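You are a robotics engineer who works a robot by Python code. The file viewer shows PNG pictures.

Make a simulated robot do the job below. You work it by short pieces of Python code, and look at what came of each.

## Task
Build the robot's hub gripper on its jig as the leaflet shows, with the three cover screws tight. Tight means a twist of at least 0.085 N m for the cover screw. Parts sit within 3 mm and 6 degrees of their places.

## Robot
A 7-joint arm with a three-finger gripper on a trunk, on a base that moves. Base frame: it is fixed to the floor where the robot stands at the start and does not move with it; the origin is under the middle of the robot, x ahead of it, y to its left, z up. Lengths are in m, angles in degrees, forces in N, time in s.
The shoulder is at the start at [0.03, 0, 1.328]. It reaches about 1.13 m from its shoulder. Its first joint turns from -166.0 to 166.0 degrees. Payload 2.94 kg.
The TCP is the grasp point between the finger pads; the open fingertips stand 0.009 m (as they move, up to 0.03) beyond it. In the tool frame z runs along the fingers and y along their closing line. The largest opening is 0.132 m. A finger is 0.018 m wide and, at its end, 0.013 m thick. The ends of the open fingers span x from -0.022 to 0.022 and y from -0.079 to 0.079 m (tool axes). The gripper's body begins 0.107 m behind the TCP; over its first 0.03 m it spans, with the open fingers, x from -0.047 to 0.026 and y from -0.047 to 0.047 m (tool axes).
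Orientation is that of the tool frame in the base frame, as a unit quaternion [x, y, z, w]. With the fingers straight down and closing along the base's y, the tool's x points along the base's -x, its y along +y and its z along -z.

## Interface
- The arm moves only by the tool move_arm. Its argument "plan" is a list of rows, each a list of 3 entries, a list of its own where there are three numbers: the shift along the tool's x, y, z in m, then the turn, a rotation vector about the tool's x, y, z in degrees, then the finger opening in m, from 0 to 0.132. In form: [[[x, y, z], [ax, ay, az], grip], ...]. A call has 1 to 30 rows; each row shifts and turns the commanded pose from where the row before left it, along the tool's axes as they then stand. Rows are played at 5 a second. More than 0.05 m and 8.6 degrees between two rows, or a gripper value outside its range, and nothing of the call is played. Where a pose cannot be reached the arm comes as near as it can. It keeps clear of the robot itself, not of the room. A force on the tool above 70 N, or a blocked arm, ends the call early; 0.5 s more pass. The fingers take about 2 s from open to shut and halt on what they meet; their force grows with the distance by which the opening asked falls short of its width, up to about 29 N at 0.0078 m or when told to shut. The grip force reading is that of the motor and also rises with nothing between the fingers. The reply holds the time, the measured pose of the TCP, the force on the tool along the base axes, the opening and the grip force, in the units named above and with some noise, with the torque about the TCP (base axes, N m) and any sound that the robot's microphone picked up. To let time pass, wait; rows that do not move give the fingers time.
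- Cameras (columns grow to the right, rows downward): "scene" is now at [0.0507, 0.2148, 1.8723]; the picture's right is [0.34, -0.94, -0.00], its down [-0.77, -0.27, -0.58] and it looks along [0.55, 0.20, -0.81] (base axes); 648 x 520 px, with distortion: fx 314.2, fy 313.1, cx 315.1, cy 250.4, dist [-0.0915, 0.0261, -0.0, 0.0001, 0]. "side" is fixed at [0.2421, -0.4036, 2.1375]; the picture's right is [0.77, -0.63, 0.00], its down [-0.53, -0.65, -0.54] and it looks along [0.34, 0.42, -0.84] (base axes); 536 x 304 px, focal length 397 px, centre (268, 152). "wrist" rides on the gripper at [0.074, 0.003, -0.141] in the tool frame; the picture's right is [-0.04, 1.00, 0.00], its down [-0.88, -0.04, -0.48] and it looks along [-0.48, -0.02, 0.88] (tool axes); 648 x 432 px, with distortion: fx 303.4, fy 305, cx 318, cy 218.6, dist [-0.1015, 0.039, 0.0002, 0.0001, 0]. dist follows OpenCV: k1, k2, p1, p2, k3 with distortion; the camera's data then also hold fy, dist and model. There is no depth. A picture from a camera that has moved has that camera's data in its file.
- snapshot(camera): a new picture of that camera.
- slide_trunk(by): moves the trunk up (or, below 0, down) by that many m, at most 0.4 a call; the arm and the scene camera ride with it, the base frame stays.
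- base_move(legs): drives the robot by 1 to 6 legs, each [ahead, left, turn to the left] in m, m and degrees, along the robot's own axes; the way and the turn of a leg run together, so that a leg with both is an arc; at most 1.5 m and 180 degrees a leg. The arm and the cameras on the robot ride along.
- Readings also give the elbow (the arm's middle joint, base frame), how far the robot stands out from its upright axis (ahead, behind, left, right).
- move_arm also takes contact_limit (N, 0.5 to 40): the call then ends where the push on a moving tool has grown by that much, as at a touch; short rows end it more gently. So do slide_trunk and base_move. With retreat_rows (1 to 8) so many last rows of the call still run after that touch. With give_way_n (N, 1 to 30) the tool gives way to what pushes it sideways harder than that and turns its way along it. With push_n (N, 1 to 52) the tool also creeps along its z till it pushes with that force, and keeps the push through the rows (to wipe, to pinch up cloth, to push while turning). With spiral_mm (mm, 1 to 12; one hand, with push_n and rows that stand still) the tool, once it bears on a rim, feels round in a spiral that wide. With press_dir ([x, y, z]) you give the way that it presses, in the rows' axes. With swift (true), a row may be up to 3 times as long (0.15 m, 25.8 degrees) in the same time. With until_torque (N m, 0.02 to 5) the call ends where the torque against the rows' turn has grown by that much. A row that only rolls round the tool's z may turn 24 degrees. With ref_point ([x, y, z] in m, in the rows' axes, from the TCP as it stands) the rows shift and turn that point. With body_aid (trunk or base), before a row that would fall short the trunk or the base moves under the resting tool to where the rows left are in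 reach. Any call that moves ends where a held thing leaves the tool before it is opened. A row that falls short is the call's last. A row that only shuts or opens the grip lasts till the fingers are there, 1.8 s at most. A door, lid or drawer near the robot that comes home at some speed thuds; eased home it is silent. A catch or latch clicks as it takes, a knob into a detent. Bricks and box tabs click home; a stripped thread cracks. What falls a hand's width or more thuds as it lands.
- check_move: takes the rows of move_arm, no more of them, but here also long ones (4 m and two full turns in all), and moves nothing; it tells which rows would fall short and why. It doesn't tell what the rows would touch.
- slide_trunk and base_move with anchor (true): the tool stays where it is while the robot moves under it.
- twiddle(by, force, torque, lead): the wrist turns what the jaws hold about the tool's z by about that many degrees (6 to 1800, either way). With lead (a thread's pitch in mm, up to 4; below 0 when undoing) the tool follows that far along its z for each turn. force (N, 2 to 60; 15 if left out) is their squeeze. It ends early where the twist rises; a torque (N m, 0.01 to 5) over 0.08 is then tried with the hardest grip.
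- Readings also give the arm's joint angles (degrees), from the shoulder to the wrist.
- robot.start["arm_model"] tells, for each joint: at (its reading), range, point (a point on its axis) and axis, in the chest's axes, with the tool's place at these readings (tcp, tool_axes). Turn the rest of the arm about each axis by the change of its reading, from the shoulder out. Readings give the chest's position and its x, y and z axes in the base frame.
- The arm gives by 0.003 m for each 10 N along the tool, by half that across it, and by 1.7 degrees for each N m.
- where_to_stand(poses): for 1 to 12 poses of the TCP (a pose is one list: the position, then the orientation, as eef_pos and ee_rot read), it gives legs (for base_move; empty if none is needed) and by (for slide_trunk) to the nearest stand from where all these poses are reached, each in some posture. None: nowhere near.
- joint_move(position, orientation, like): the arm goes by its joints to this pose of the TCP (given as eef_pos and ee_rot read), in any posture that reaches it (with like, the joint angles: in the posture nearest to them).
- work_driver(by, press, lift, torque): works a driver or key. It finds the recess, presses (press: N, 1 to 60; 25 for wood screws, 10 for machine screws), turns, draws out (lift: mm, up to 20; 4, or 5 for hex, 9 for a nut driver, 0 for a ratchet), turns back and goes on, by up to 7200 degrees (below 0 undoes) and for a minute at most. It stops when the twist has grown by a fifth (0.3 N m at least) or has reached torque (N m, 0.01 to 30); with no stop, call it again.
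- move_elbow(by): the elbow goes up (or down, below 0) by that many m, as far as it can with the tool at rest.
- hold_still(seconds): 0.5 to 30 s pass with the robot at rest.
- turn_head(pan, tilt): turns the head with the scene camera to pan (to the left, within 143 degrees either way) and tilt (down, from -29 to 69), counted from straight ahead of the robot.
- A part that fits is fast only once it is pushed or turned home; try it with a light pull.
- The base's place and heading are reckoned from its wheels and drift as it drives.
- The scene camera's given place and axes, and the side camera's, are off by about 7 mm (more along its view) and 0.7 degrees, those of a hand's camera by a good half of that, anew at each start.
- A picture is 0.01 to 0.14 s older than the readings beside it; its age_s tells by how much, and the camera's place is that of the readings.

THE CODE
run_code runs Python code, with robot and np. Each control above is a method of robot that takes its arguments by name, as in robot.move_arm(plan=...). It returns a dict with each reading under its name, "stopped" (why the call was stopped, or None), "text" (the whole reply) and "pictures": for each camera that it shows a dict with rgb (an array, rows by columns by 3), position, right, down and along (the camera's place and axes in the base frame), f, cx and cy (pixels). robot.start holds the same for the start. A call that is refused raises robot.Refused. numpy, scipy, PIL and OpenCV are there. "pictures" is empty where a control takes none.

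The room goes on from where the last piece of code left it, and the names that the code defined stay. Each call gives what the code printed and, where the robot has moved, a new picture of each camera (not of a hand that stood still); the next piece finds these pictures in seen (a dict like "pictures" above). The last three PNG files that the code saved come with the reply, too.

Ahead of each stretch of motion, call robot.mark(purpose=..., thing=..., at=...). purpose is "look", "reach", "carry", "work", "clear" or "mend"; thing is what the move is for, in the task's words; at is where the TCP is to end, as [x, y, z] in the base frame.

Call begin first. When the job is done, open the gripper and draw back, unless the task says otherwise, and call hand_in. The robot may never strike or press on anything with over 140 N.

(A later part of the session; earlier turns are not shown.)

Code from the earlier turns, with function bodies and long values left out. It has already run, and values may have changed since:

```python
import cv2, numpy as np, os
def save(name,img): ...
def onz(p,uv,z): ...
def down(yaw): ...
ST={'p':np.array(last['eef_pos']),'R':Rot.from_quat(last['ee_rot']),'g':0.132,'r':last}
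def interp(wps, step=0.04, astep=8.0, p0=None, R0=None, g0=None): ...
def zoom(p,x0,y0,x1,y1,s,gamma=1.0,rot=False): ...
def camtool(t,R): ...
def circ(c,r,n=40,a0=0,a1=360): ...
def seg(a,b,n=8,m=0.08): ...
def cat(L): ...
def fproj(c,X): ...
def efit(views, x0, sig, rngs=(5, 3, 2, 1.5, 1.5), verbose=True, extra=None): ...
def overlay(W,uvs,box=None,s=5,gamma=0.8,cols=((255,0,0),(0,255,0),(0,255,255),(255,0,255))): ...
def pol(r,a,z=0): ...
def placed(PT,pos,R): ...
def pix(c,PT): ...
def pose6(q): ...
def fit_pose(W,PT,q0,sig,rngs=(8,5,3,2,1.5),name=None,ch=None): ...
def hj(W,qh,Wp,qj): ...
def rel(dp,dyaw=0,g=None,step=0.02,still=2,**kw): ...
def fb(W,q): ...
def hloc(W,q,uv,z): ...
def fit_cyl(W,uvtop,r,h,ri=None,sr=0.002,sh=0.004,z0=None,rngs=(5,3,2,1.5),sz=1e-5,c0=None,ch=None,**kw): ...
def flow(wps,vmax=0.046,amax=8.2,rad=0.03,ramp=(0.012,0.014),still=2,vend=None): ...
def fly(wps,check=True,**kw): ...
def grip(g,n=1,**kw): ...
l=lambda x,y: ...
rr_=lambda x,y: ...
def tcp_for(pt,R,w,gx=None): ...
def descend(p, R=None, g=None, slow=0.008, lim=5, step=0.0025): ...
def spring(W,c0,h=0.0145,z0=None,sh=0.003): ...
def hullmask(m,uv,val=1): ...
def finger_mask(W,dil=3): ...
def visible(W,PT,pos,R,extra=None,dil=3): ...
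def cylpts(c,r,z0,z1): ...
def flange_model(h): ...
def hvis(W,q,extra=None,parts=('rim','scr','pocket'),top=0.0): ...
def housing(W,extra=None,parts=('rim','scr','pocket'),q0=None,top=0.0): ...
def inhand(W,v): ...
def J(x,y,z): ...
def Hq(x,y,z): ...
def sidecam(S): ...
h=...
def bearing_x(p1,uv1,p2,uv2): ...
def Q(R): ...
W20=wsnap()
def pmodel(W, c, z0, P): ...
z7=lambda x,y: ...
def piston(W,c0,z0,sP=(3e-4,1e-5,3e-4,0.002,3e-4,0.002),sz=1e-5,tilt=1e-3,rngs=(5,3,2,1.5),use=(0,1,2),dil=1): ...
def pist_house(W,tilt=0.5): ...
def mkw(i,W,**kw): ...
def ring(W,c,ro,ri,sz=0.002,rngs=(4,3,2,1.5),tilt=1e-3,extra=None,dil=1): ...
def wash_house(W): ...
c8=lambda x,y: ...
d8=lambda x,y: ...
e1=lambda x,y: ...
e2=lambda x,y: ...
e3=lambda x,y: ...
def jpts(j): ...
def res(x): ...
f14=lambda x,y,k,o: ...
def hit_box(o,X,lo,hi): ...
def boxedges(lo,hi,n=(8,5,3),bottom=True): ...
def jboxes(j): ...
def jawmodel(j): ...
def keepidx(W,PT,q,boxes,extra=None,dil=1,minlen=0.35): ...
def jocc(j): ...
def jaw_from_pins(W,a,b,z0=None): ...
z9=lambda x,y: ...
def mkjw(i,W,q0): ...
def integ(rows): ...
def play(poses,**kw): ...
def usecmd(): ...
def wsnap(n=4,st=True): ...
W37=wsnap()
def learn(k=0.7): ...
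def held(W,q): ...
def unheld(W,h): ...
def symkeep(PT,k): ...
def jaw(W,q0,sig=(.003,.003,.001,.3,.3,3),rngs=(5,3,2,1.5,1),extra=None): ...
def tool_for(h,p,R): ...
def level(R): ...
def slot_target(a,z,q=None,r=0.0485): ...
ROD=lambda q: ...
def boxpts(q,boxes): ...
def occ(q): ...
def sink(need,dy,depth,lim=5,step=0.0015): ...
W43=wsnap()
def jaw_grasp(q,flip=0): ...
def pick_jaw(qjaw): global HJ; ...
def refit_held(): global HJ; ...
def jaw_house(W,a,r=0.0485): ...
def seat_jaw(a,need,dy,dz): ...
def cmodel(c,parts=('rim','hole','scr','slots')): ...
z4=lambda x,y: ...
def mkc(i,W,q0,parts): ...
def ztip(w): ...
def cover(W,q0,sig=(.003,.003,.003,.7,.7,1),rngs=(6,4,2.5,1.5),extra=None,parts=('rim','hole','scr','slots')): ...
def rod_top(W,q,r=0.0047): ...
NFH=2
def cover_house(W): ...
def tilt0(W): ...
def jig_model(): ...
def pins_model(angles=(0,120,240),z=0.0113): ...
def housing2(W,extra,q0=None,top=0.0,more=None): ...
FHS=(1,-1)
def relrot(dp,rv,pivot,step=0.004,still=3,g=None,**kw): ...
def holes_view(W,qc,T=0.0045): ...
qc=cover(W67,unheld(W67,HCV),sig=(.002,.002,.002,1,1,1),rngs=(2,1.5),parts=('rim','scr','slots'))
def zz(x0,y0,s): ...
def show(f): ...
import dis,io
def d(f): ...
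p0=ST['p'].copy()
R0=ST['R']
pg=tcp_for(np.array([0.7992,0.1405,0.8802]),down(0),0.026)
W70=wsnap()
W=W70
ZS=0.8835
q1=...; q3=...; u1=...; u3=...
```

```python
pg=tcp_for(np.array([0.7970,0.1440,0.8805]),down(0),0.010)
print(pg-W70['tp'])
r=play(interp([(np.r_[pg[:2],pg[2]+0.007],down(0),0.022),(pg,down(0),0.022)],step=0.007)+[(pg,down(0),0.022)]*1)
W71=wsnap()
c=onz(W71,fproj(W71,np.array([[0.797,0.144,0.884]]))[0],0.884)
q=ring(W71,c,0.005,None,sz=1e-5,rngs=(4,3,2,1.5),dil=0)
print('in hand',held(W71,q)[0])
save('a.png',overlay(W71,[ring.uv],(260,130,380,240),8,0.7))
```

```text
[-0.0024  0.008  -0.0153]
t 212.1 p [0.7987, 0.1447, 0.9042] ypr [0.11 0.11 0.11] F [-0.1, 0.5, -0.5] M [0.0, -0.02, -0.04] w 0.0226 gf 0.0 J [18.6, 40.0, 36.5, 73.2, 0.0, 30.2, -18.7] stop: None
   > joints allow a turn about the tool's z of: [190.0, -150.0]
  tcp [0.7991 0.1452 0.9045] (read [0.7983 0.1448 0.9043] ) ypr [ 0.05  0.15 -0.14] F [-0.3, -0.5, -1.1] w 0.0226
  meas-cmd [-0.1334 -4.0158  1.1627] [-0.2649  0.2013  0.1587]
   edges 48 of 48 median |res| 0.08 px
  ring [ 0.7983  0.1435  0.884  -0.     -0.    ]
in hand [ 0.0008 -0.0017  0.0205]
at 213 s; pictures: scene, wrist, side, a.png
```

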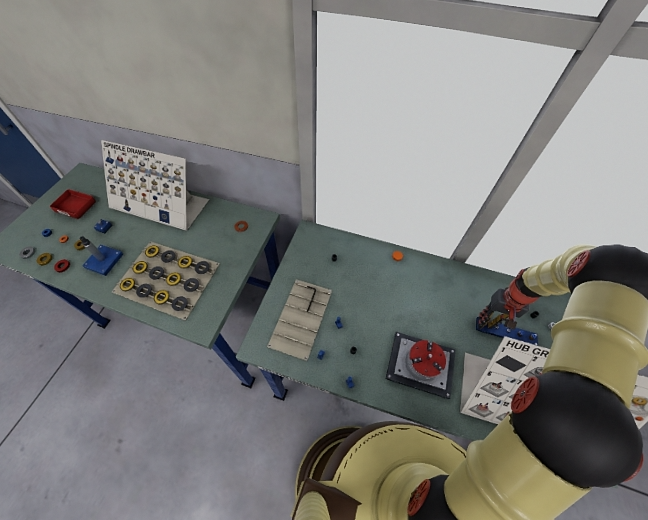

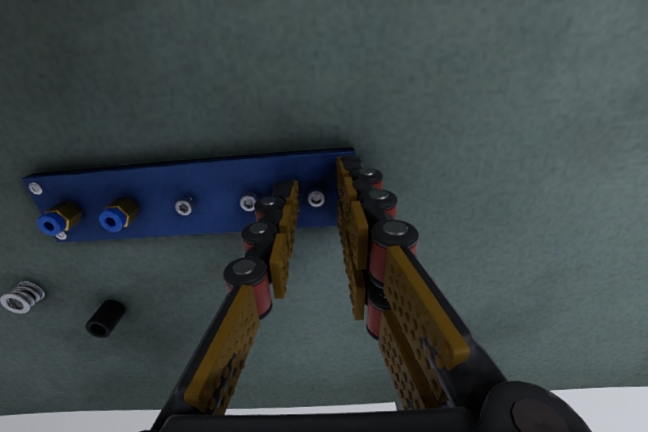

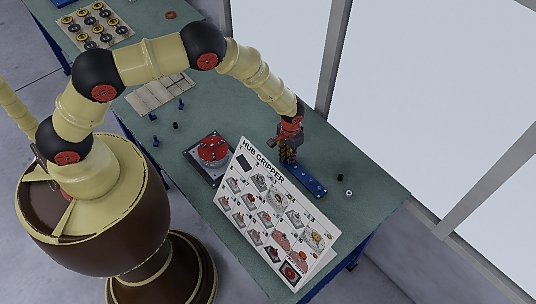

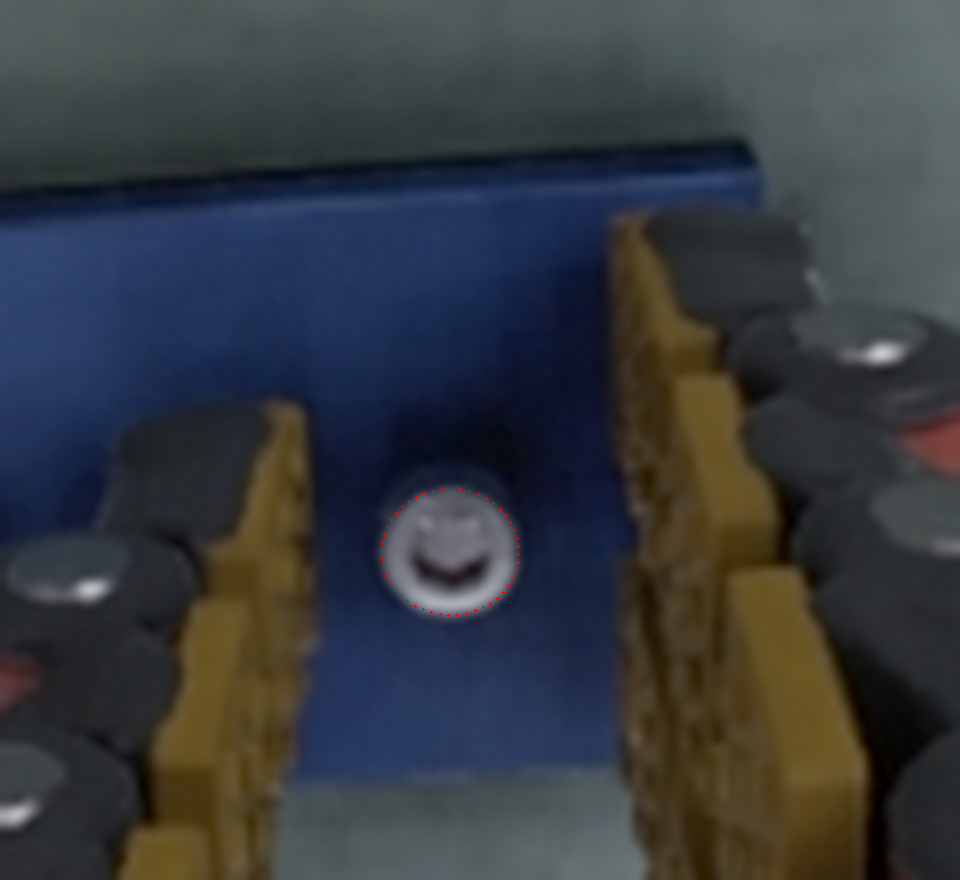

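```python
# rack frame: origin at the middle hole (s3), on the plate's top; y towards s1
RK=dict(hl=0.1040,hw=0.0235,hh=0.0098,rh=0.0049,fh=0.0235,fr=0.0075,mx=0.017,my=0.097,mr=0.0040,mz=0.0012)
def rmodel(k,scr=(0,1,2),fit=(0,1)):
    L=[seg((-k['hw'],-k['hl'],0),(-k['hw'],k['hl'],0),30,0.03),seg((k['hw'],-k['hl'],0),(k['hw'],k['hl'],0),30,0.03),
       seg((-k['hw'],k['hl'],0),(k['hw'],k['hl'],0),8),seg((-k['hw'],-k['hl'],0),(k['hw'],-k['hl'],0),8)]
    for i in scr: L.append(circ((0,0.08-0.04*i,k['hh']),k['rh'],24))
    for i in fit: L.append(circ((0,-0.04-0.04*i,k['fh']),k['fr'],24))
    return cat(L)
QR=np.array([0.7996,0.0637,0.874,0,0,1.6])
ov=[]
for W in (W70,W71):
    PT=rmodel(RK); p,R=pose6(QR)
    uv=fproj(W,R.apply(PT[0])+p) if isinstance(PT,tuple) else None
    ov.append(overlay(W,[uv],(10,120,390,260),3,0.7))
save('a.png',np.vstack(ov))
d(efit)
```

```text
efit : np array|self x0 float call =x0 np array|self sig float call =sig np zeros|self len x0 call call =z rngs =rg x0 z sig * + =x =M views =v v 1 x call =u, u2 u2, u - =t, t np linalg norm|self t 1 'axis', call None None None 1e-12 + /= =t np c_ t None None 1 t None None 0 =n find_edges v 0 u, n rg len v call 2 bool(> v 2 None call =e, w M append|self e, n w call M extra rg sig views x0 <code object res at 0x5583c2ef06f0, file "code19", line 34> =res least_squares res, z 'lm' None 1.0 40 len z call * 'method', 'diff_step', 'x_scale', 'max_nfev' call =s s x =z x0 z sig * + =x verbose zip views M call =v =e, n =w v 1 x call 0 e - n * sum|self 1 call w 0.5 > =d print '   edges' len d call 'of' len w call 'median |res| %.2f px' np median|self np abs|self d call call % call np sqrt|self np diag|self np linalg inv|self s jac T s jac @ call call call sig * efit =sd x ret x0 z sig * + =x zip views M call v e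 n w =v =e, n =w, v 1 x call 0 e - n * sum|self 1 call w * 0.5 / =R =n =e =v =w np concatenate|self R call =R max 1 rg 1.5 / call =c np sign|self R call np sqrt|self c, c * np log1p|self R, c / 2 ** call * call * =R np r_ R, z extra extra x call ret ret =w =n =e =v
at 213 s; pictures: a.png
```

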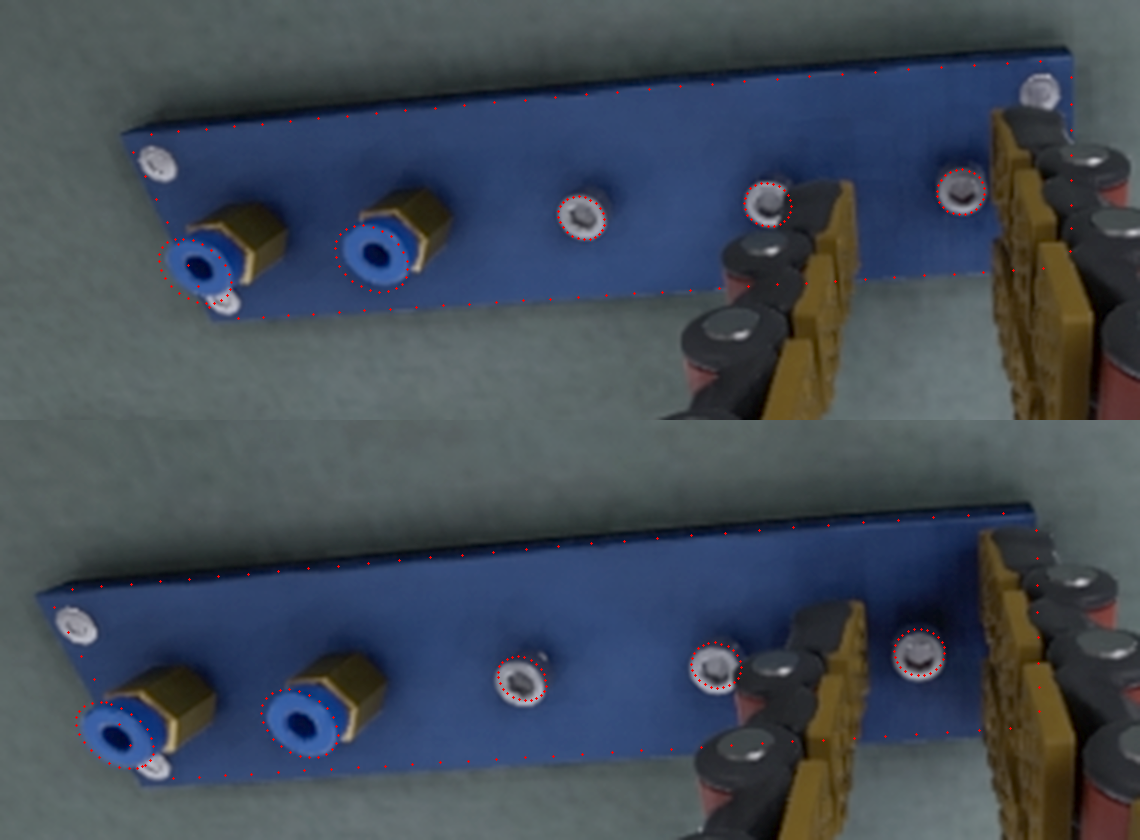

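```python
def rmodel(k,scr=(0,1,2),fit=(0,1),ms=True):
    L=[seg((-k['hw'],-k['hl'],0),(-k['hw'],k['hl'],0),30,0.03),seg((k['hw'],-k['hl'],0),(k['hw'],k['hl'],0),30,0.03),
       seg((-k['hw'],k['hl'],0),(k['hw'],k['hl'],0),8),seg((-k['hw'],-k['hl'],0),(k['hw'],-k['hl'],0),8)]
    for i in scr: L.append(circ((0,0.08-0.04*i,k['hh']),k['rh'],24))
    for i in fit: L.append(circ((0,-0.04-0.04*i,k['fh']),k['fr'],24)); L.append(circ((0,-0.04-0.04*i,k['fh']),k['fi'],12))
    if ms:
        for sx in (1,-1):
            for sy in (1,-1): L.append(circ((sx*k['mx'],sy*k['my'],k['mz']),k['mr'],14))
    return cat(L)
RK=dict(hl=0.1045,hw=0.0237,hh=0.0098,rh=0.0049,fh=0.0228,fr=0.0066,fi=0.003,mx=0.017,my=0.0975,mr=0.0040,mz=0.0012)
keys=list(RK)
VW=[W70,W71,W43,W37,W20]
Q0=[QR,QR+[0.001,0,0,0,0,0]]+[np.array([0.8009,0.0597,0.8737,0,0,1.5])]*3
def vis_idx(W,PT,q):
    p,R=pose6(q); uv=fproj(W,R.apply(PT[0])+p); m=finger_mask(W,3)
    i=np.round(uv).astype(int); ok=(i[:,0]>3)&(i[:,0]<644)&(i[:,1]>3)&(i[:,1]<428)
    ok[ok]&=~(m[i[ok,1],i[ok,0]]>0)
    return ok
def mkr(i,W):
    ok=vis_idx(W,rmodel(RK),Q0[i])
    def fn(x):
        k=dict(zip(keys,x[:len(keys)])); PT=rmodel(k); PT=tuple(a[ok] for a in PT)
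        return pix(W,placed(PT,*pose6(x[len(keys)+6*i:len(keys)+6*i+6])))
    return (W,fn)
views=[mkr(i,W) for i,W in enumerate(VW)]
x0=np.r_[[RK[k] for k in keys],np.concatenate(Q0)]
sig=np.r_[[0.001]*len(keys),np.tile([0.002,0.002,0.002,0.25,0.25,0.7],len(VW))]
x=efit(views,x0,sig,rngs=(4,3,2,1.5,1.5))
RK=dict(zip(keys,x[:len(keys)])); print({k:round(v*1000,2) for k,v in RK.items()})
for i in range(len(VW)): print(x[len(keys)+6*i:len(keys)+6*i+6])
q71=x[len(keys)+6:len(keys)+12]; p,R=pose6(q71); h=p+R.apply([0,0.08,RK['hh']])
print(h,W71['tR'].inv().apply(h-W71['tp']))
save('a.png',overlay(W71,[views[1][1](x)[0]],(10,130,390,260),4,0.7))
```

```text
Traceback (most recent call last):
  File "code103", line 29, in <module>
    x=efit(views,x0,sig,rngs=(4,3,2,1.5,1.5))
  File "code19", line 33, in efit
    e,w=find_edges(v[0],u,n,rg,v[2] if len(v)>2 else None); M.append((e,n,w))
        ~~~~~~~~~~^^^^^^^^^^^^^^^^^^^^^^^^^^^^^^^^^^^^^^^^
  File "code19", line 19, in find_edges
    prof=prof+cv2.remap(im,X,Y,cv2.INTER_CUBIC,borderMode=cv2.BORDER_REPLICATE).reshape(len(uv),len(ts),-1)/3
              ~~~~~~~~~^^^^^^^^^^^^^^^^^^^^^^^^^^^^^^^^^^^^^^^^^^^^^^^^^^^^^^^^
cv2.error: OpenCV(4.12.0) /io/opencv/modules/imgproc/src/imgwarp.cpp:1703: error: (-215:Assertion failed) !_map1.empty() in function 'remap'
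at 213 s; pictures: none, as the robot has not moved
```

```python
for i,W in enumerate(VW): 
    m=finger_mask(W,3); print(m.shape,m.dtype,m.mean(),vis_idx(W,rmodel(RK),Q0[i]).sum(), len(visible(W,rmodel(RK),*pose6(Q0[i]))[0]))
d(visible); d(finger_mask)
```

```text
(432, 648) uint8 0.29052354823959764 214 214
(432, 648) uint8 0.29060213763145865 214 214
(432, 648) uint8 0.29000557270233196 186 186
(432, 648) uint8 0.2897948102423411 0 0
(432, 648) uint8 0.28861954160951075 166 166
visible : finger_mask W, dil call =m extra np zeros_like|self m call =e isinstance extra list call extra extra =X hullmask e fproj W, X call call m cv2 dilate|self e np ones|self 7, 7 np uint8 call call |= =m fproj W, R apply|self PT 0 call pos + call =uv np round|self uv call astype|self int call =i, i None None 0 3 > i None None 0 644 < & i None None 1 3 > & i None None 1 428 < & =ok ok, ok m, i ok 1 i, ok 0 0 == &= PT 0 ok PT 1 ok ret

finger_mask : W 'w' =w np zeros|self 432, 648 np uint8 call =m ztip w call =zt camtool tn Rn call =C -1, (-0.0065, 0.0125)), (1, (-0.019, 0.0255 =s =xa =xb GX 1 s, w * 2 / + =y0 0, xa xb <code object box at 0x7fa36fde6fb0, file "code38", line 8> =box hullmask m fproj C np array|self box y0, y0 s 0.012 * + zt call box y0, y0 s 0.02 * + zt 0.03 - 0.001 call + call call call hullmask m fproj C np array|self box y0, y0 s 0.02 * + zt 0.025 - 0.001 call box y0, y0 s 0.024 * + zt 0.088 - 0.002 call + call call call hullmask m fproj C np array|self box y0, y0 s 0.024 * + zt 0.08 - 0.002 call box GX 1 s 0.016 * + GX 1 s 0.045 * + -0.115 0.002 call + call call call 1 m 405 None 1 m 380 None 475 None cv2 dilate|self m np ones|self 2 dil * 1 + 2 dil * 1 + np uint8 call call ret xa e - xb e + x y =x, ya yb =y, x y, z =y =x ret =y =x
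at 213 s; pictures: none, as the robot has not moved
```

```python
VW=[W70,W71,W43,W20]; Q0=Q0[:4]
views=[mkr(i,W) for i,W in enumerate(VW)]
x0=np.r_[[RK[k] for k in keys],np.concatenate(Q0)]
sig=np.r_[[0.001]*len(keys),np.tile([0.002,0.002,0.002,0.25,0.25,0.7],len(VW))]
x=efit(views,x0,sig,rngs=(4,3,2,1.5,1.5))
RK=dict(zip(keys,x[:len(keys)])); print({k:round(float(v)*1000,2) for k,v in RK.items()})
for i in range(len(VW)): print(x[len(keys)+6*i:len(keys)+6*i+6])
q71=x[len(keys)+6:len(keys)+12]; p,R=pose6(q71); h=p+R.apply([0,0.08,RK['hh']])
print(h,W71['tR'].inv().apply(h-W71['tp']))
save('a.png',overlay(W71,[views[1][1](x)[0]],(10,130,390,260),4,0.7))
```

```text
edges 210 of 214 median |res| 0.11 px
   edges 210 of 214 median |res| 0.12 px
   edges 185 of 186 median |res| 0.16 px
   edges 165 of 166 median |res| 0.13 px
{'hl': 104.37, 'hw': 24.05, 'hh': 9.59, 'rh': 5.01, 'fh': 21.52, 'fr': 6.87, 'fi': 2.72, 'mx': 17.05, 'my': 97.14, 'mr': 4.07, 'mz': 1.64}
[ 0.7993  0.0639  0.8745 -0.3231  0.1953  1.5476]
[ 0.8002  0.0634  0.8752 -0.4521  0.1095  1.4823]
[ 0.8     0.0606  0.8748 -0.275   0.0516  1.1645]
[ 0.8006  0.0596  0.8733 -0.1341 -0.0742  1.3633]
[0.7982 0.1435 0.8841] [ 0.0009 -0.0017  0.0204]
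at 213 s; pictures: a.png
```

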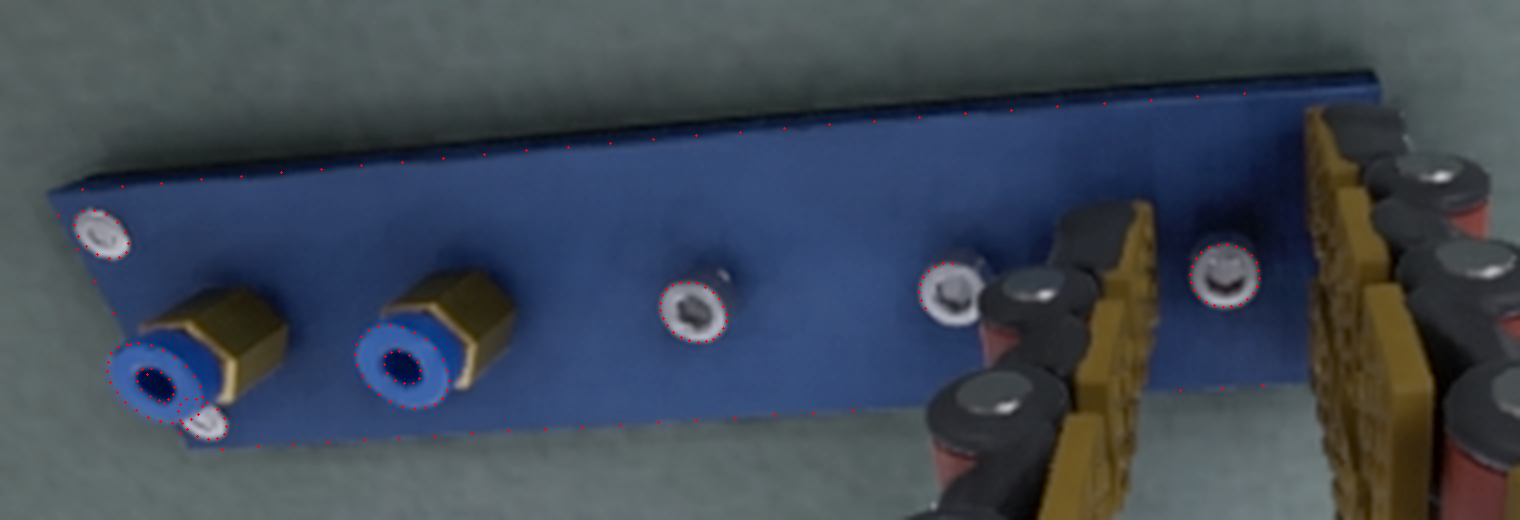

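```python
def rack(W,q0,scr=(0,1,2),fit=(0,1),rngs=(4,3,2,1.5)):
    PT=visible(W,rmodel(RK,scr,fit),*pose6(q0))
    q=fit_pose(W,PT,q0,(0.003,0.003,0.002,0.3,0.3,1),rngs); rack.uv=fit_pose.uv; print('  rack',q); return q
HT=np.array([0.0024,-0.0007,0.0185])
dt=np.array([0.0009,-0.0017,0.0204])-HT
dp=W71['tR'].apply(dt)
p1=ST['p']+dp
r=play([(p1,ST['R'],0.018),(p1,ST['R'],0.003)])
r=grip(0.003,2)
W72=wsnap()
q72=rack(W72,q71,scr=(1,2))
p,R=pose6(q72); h=p+R.apply([0,0.08,RK['hh']]); print(W72['tR'].inv().apply(h-W72['tp']))
q=ring(W72,h,0.005,None,sz=1e-5,rngs=(3,2,1.5),dil=0); print(held(W72,q)[0])
save('a.png',overlay(W72,[ring.uv],(260,140,380,250),8,0.7))
```

```text
t 214.2 p [0.8016, 0.1444, 0.9029] ypr [0.11 0.11 0.11] F [-0.9, -1.7, 1.6] M [-0.04, 0.02, 0.0] w 0.0056 gf 9.6 J [18.7, 40.4, 36.3, 72.7, 0.0, 30.4, -18.8] stop: None
   > joints allow a turn about the tool's z of: [190.0, -150.0]
t 214.6 p [0.8017, 0.1445, 0.9029] ypr [0.11 0.11 0.11] F [0.5, -1.2, 1.7] M [-0.05, -0.01, -0.04] w 0.0056 gf 8.4 J [18.7, 40.4, 36.3, 72.7, -0.1, 30.4, -18.7] stop: None
   > mean force: [-0.31, -1.2, 1.82]
   > joints allow a turn about the tool's z of: [190.0, -150.0]
  tcp [0.8013 0.144  0.902 ] (read [0.8016 0.1445 0.9029] ) ypr [ 0.08  0.28 -0.06] F [0.2, -0.6, 2.1] w 0.0056
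  meas-cmd [ 0.5326 -4.1962  0.5828] [-0.1895  0.338   0.1872]
   edges 204 of 208 median |res| 0.12 px
  rack [ 0.8008  0.0636  0.8739 -0.4514  0.2997  1.4653]
[ 0.0024 -0.0003  0.0192]
   edges 15 of 16 median |res| 0.11 px
  ring [0.7988 0.1444 0.8828 0.     0.    ]
[0.0024 0.0004 0.0192]
at 215 s; pictures: scene, wrist, side, a.png
```

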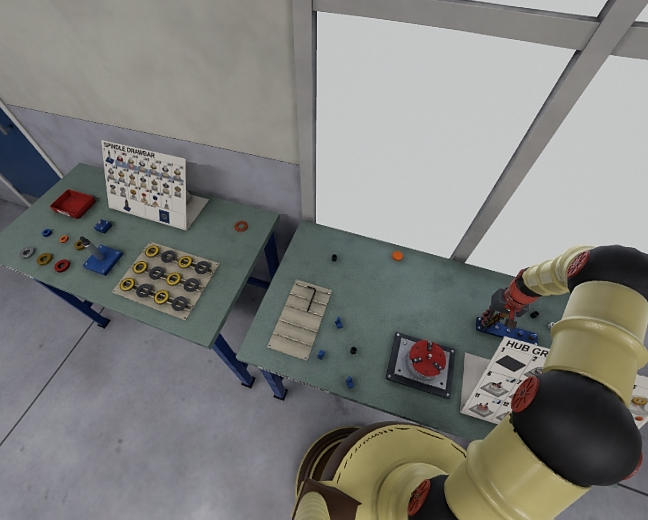

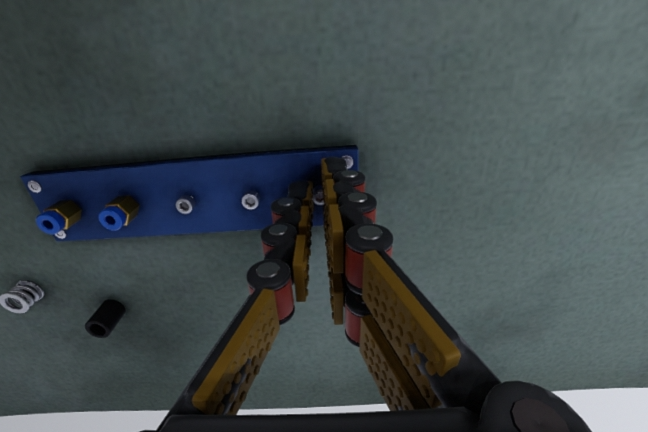

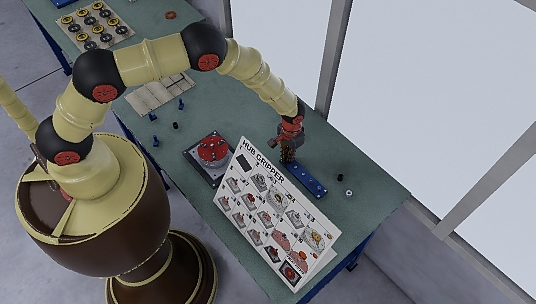

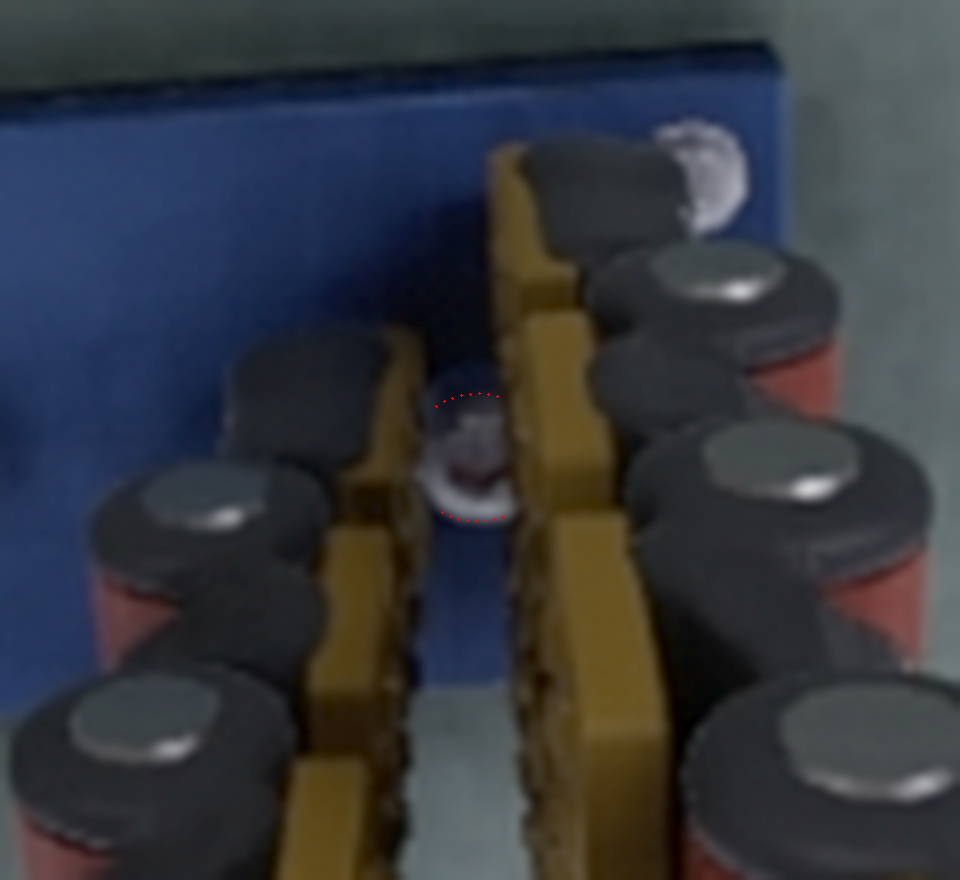

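```python
pc,Rc=pose6(qc)
HA=pc+Rc.apply(pol(0.0412,60))
hs=np.array([0.0024,0.0008,0.038])
Rt=down(0)
ph=HA+[0,0,0.009]-Rt.apply(hs)
print(HA,ph)
robot.mark(purpose='carry',thing='cover screw',at=[round(float(v),4) for v in ph-[0,0,0.014]])
p0=ST['p'].copy()
r=fly([(p0+[0,0,0.07],ST['R'],0.001),(np.array([0.775,0.29,1.02]),Rt,0.001),(np.r_[ph[:2],1.022],Rt,0.001),(ph,Rt,0.001)],rad=0.025)
W73=wsnap()
save('a.png',zoom(W73,220,80,420,280,5,0.7))
```

```text
[0.6135 0.3669 0.9397] [0.6159 0.3661 0.9867]
16 rows
t 219.2 p [0.6156, 0.3672, 0.9864] ypr [-0.   -0.34 -0.11] F [-0.2, -0.1, 0.7] M [-0.02, -0.01, 0.04] w 0.0056 gf 9.2 J [-3.2, 8.6, 47.6, 107.3, 0.0, 16.0, 3.2] stop: None
   > mean force: [0.12, 0.11, -0.11]
   > joints allow a turn about the tool's z of: [170.0, -170.0]
  tcp [0.6147 0.3658 0.9852] (read [0.6153 0.3666 0.9856] ) ypr [ 0.01 -0.29 -0.08] F [0.6, 0.1, -0.1] w 0.0056
  meas-cmd [-0.9346 -4.7727 -0.5514] [-0.2656  0.0475  0.1976]
at 220 s; pictures: scene, wrist, side, a.png
```

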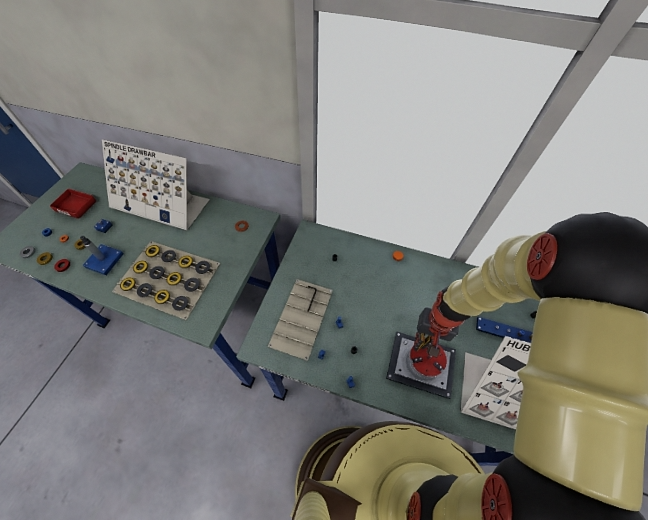

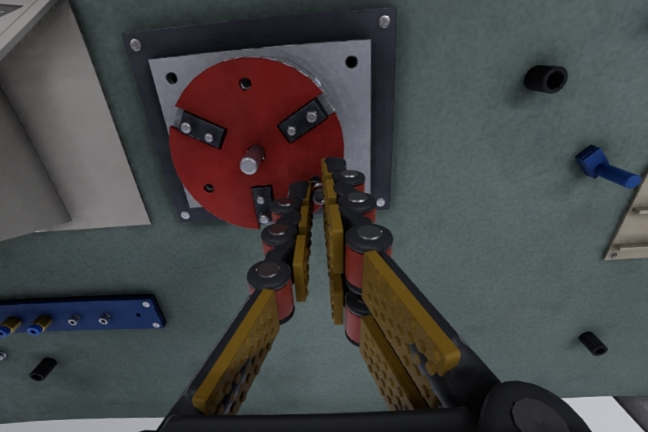

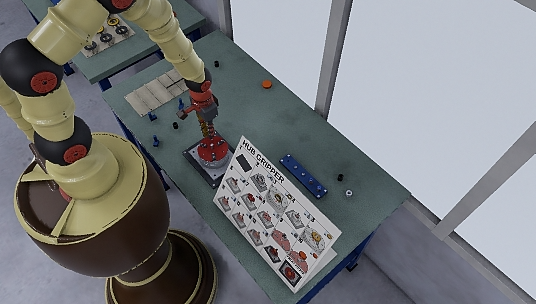

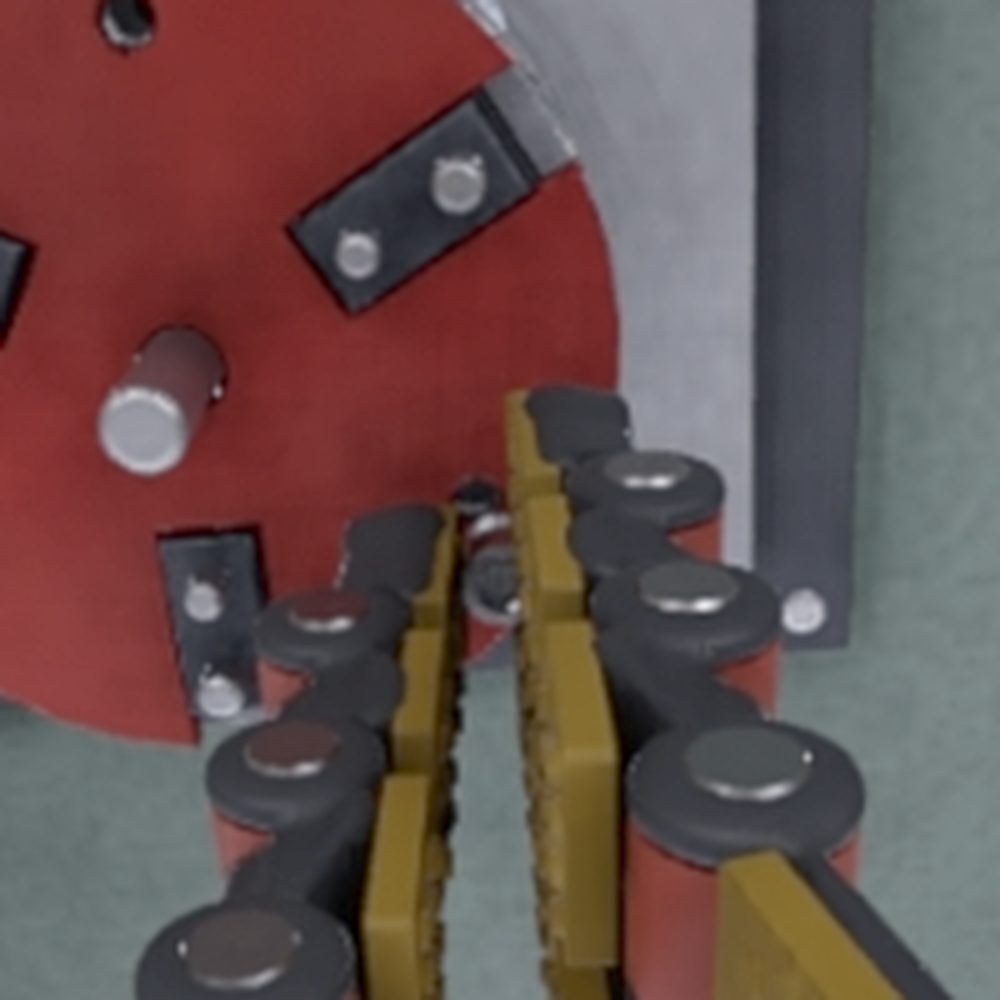

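```python
W=W73
def cov(W,q0,extra=None,parts=('rim','hole','scr','slots')):
    p,R=pose6(q0)
    ex=[cylpts(p[:2],0.0055,p[2],p[2]+0.024)]+(extra or [])
    return cover(W,q0,extra=ex,parts=parts)
q73=cov(W,qc)
p,R=pose6(q73); HA=p+R.apply(pol(0.0412,60)); print(HA, W['tR'].inv().apply(HA-W['tp']))
C=camtool(W['tp'],W['tR'])
def scr_uv(W,top,L=0.009,ax=(0,0,1)):
    top=np.array(top); ax=np.array(ax,float)
    P=np.vstack([circ(top,0.005,40)[0],circ(top+ax*0.0096,0.005,40)[0],circ(top+ax*(0.0096+L),0.0025,24)[0]])
    return fproj(W,np.array([inhand(W,v) for v in P]))
hole=fproj(W,circ(HA,0.003,30)[0])
save('a.png',overlay(W,[cover.uv],(150,40,370,240),5,0.7))
save('b.png',np.hstack([overlay(W,[],(300,168,336,212),18,0.6),overlay(W,[scr_uv(W,[0.0024,0.0008,0.0192]),hole],(300,168,336,212),18,0.6)]))
```

```text
edges 134 of 134 median |res| 0.29 px
  cover [ 0.5929  0.3273  0.9394 -1.5264  0.6502  1.5196]
[0.6125 0.3635 0.9382] [ 0.0024 -0.0022  0.047 ]
at 220 s; pictures: a.png, b.png
```

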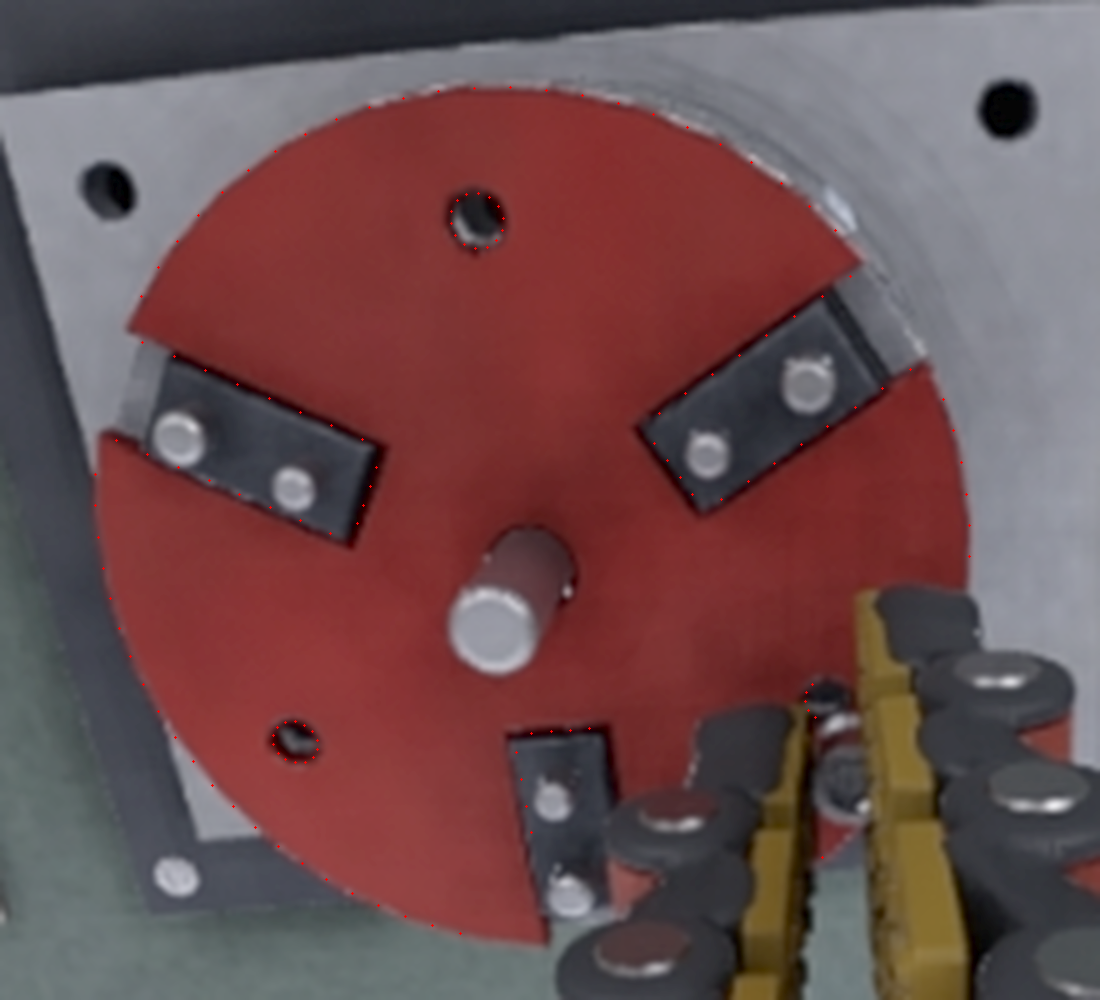

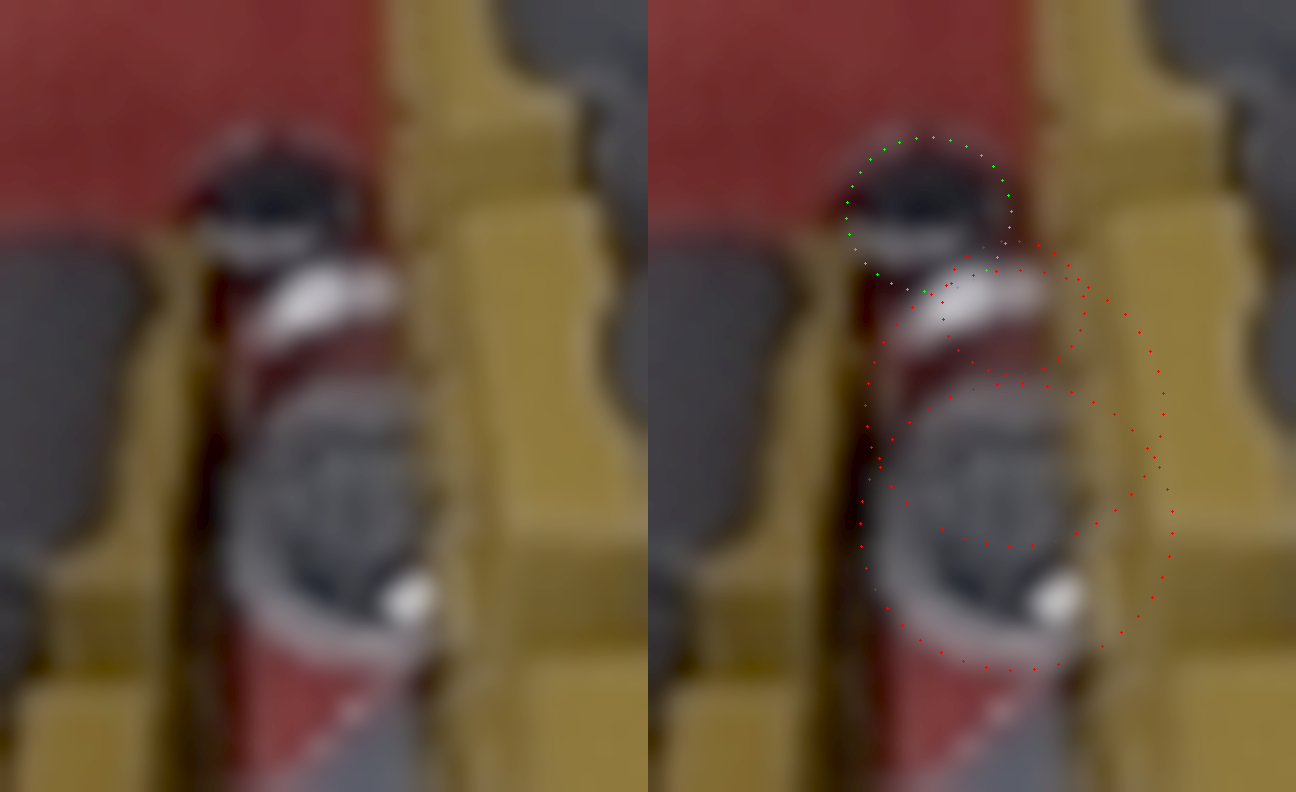

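```python
print(tilt0(W)); d(housing2); print(FHS,NFH)
q0=q73.copy(); q0[3:5]=tilt0(W)
p,R=pose6(q0)
qq=cover(W,q0,sig=(0.003,0.003,0.003,0.15,0.15,1),extra=[cylpts(p[:2],0.0055,p[2],p[2]+0.024)])
p,R=pose6(qq); HA=p+R.apply(pol(0.0412,60)); print(HA, W['tR'].inv().apply(HA-W['tp']))
qh=housing2(W,[cylpts(p[:2],0.056,p[2]-0.005,p[2]+0.001)],q0=np.r_[p[:2],p[2]-0.0045,0,0,1.45],top=0.0045)
p,R=pose6(qh); HA2=p+R.apply(pol(0.0412,60,0.0045)); print(HA2, W['tR'].inv().apply(HA2-W['tp']))
save('a.png',overlay(W,[housing2.uv if hasattr(housing2,'uv') else fit_pose.uv],(110,0,410,240),4,0.7))
```

```text
[-0.35    0.1999]
housing2 : q0 QH copy|self call q0 copy|self call =q q0 q None 2 W 'tR' apply|self 0.002, 0, 0 call None 2 += 7, 5, 3, 2), (2, 1.5 =rn tilt0 W call q 3 5 pose6 q call =p, R cylpts p 0.056 p 2 HP 'H' - p 2 top + call list extra call + =big R apply|self 1, -1 x y =x 1, -1 =y, x 0.0607 * y 0.0804 * HP 'H' =y =x call p + =fl visible W flange_model HP call p, R big call visible W jig_model call p, R big, fl + call =L NFH L append|self visible W cat FHS s =s circ HP 'px' s HP 'py' * HP 'H' FH 16 call =s call p, R big call call top 0 bool(== L append|self visible W hmodel HP 'rim', call p, R list extra call 1 call call more L append|self visible W, more p, R list extra call None 2 call call fit_pose W cat L call q 0.003, 0.003, 0.003, 0.1, 0.1, 0.5 rn call =q fit_pose uv housing =uv print '  housing' q 'sd' efit sd call q ret =y =x =s

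(1, -1) 2
   edges 138 of 138 median |res| 0.30 px
  cover [ 0.5928  0.3272  0.9398 -0.4733  0.1917  1.4744]
[0.6125 0.3634 0.9394] [ 0.0024 -0.0024  0.0458]
   edges 117 of 117 median |res| 0.24 px
   edges 116 of 116 median |res| 0.25 px
  housing [ 0.5924  0.3273  0.9339 -0.3604  0.1302  1.5005] sd [0.0001 0.0001 0.0002 0.0953 0.0816 0.0388]
[0.6121 0.3635 0.9382] [ 0.0028 -0.0023  0.047 ]
at 220 s; pictures: a.png
```

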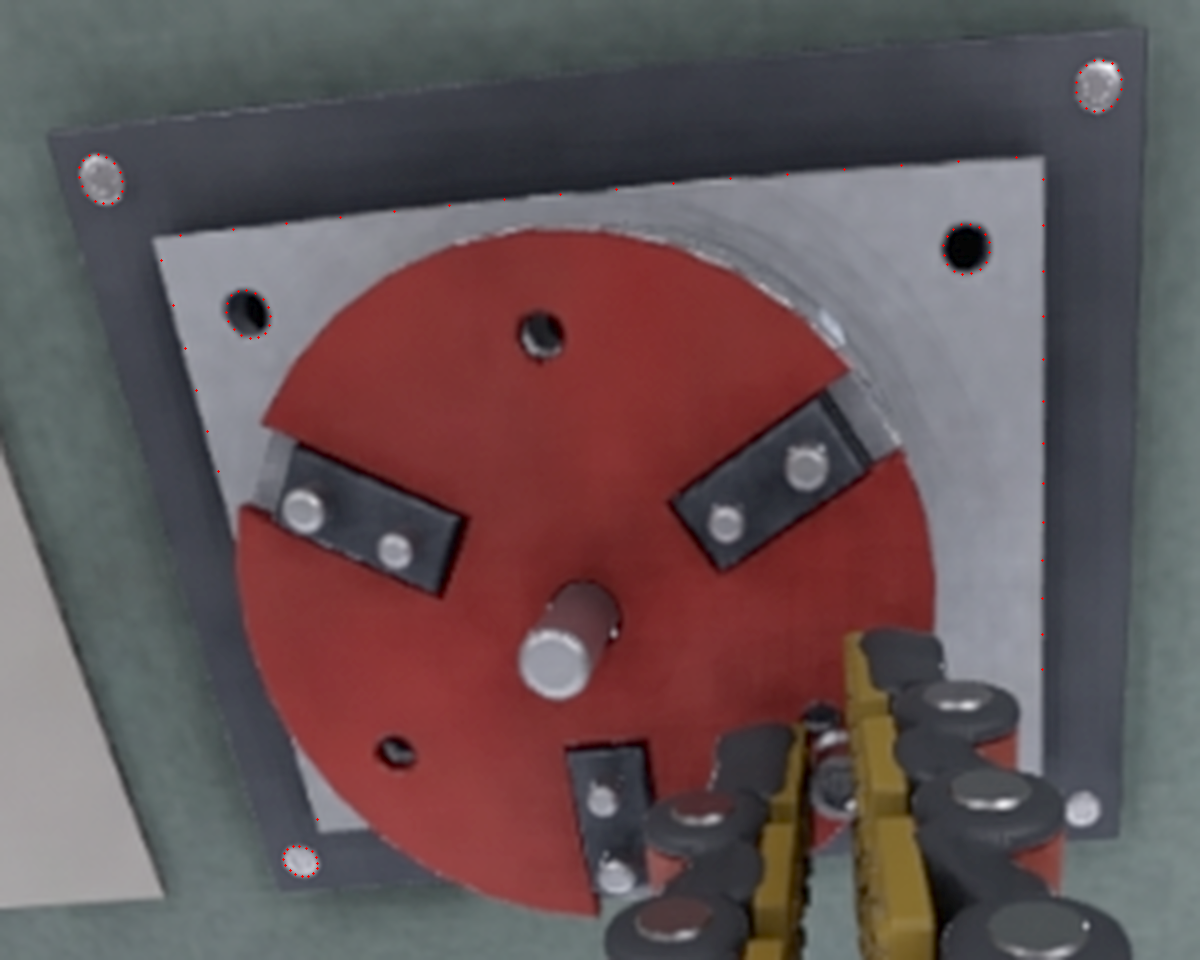

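```python
dp=W['tR'].apply([0.0002,-0.0032,0.005])
r=rel(dp,step=0.003,still=2)
W74=W=wsnap()
def hole_in_tool(W,q0,a,ex=None):
    q0=q0.copy(); q0[3:5]=tilt0(W); p,R=pose6(q0)
    qq=cover(W,q0,sig=(0.003,0.003,0.003,0.15,0.15,1),extra=[cylpts(p[:2],0.0055,p[2],p[2]+0.024)]+(ex or []))
    p,R=pose6(qq); H=p+R.apply(pol(0.0412,a)); h1=W['tR'].inv().apply(H-W['tp'])
    qh=housing2(W,[cylpts(p[:2],0.056,p[2]-0.005,p[2]+0.015)],q0=np.r_[p[:2],p[2]-0.0045,0,0,1.45],top=0.0045)
    p2,R2=pose6(qh); H2=p2+R2.apply(pol(0.0412,a,0.0045)); h2_=W['tR'].inv().apply(H2-W['tp'])
    print('  hole (cover)',h1*1000,' (flange)',h2_*1000)
    return qq,H,h1,h2_
qq,HA,h1,h2_=hole_in_tool(W,qq,60)
hole=fproj(W,circ(HA,0.003,30)[0])
save('b.png',np.hstack([overlay(W,[],(300,168,336,212),18,0.6),overlay(W,[scr_uv(W,[0.0024,0.0009,0.0192]),hole],(300,168,336,212),18,0.6)]))
```

```text
t 221.0 p [0.615, 0.364, 0.9801] ypr [-0.   -0.34 -0.11] F [-0.4, -0.8, -0.2] M [-0.01, 0.01, -0.03] w 0.0056 gf 9.4 J [-2.8, 9.1, 48.0, 106.9, 0.0, 15.5, 2.8] stop: None
   > mean force: [0.03, 0.12, -0.16]
   > joints allow a turn about the tool's z of: [170.0, -170.0]
  tcp [0.6143 0.364  0.9804] (read [0.6152 0.364  0.9802] ) ypr [ 0.06 -0.32 -0.17] F [0.4, 0.2, -0.6] w 0.0056
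  meas-cmd [-1.1754 -3.3647 -0.2938] [-0.3647  0.0166  0.2484]
   edges 135 of 135 median |res| 0.32 px
  cover [ 0.592   0.3278  0.9406 -0.4517  0.2183  1.4837]
   edges 101 of 101 median |res| 0.27 px
   edges 100 of 100 median |res| 0.26 px
  housing [ 0.5917  0.3277  0.9347 -0.3745  0.1367  1.537 ] sd [0.0001 0.0001 0.0002 0.0957 0.0848 0.0409]
  hole (cover) [ 2.8849  0.0627 40.1813]  (flange) [ 3.2093  0.0592 41.5206]
at 222 s; pictures: scene, wrist, side, b.png
```

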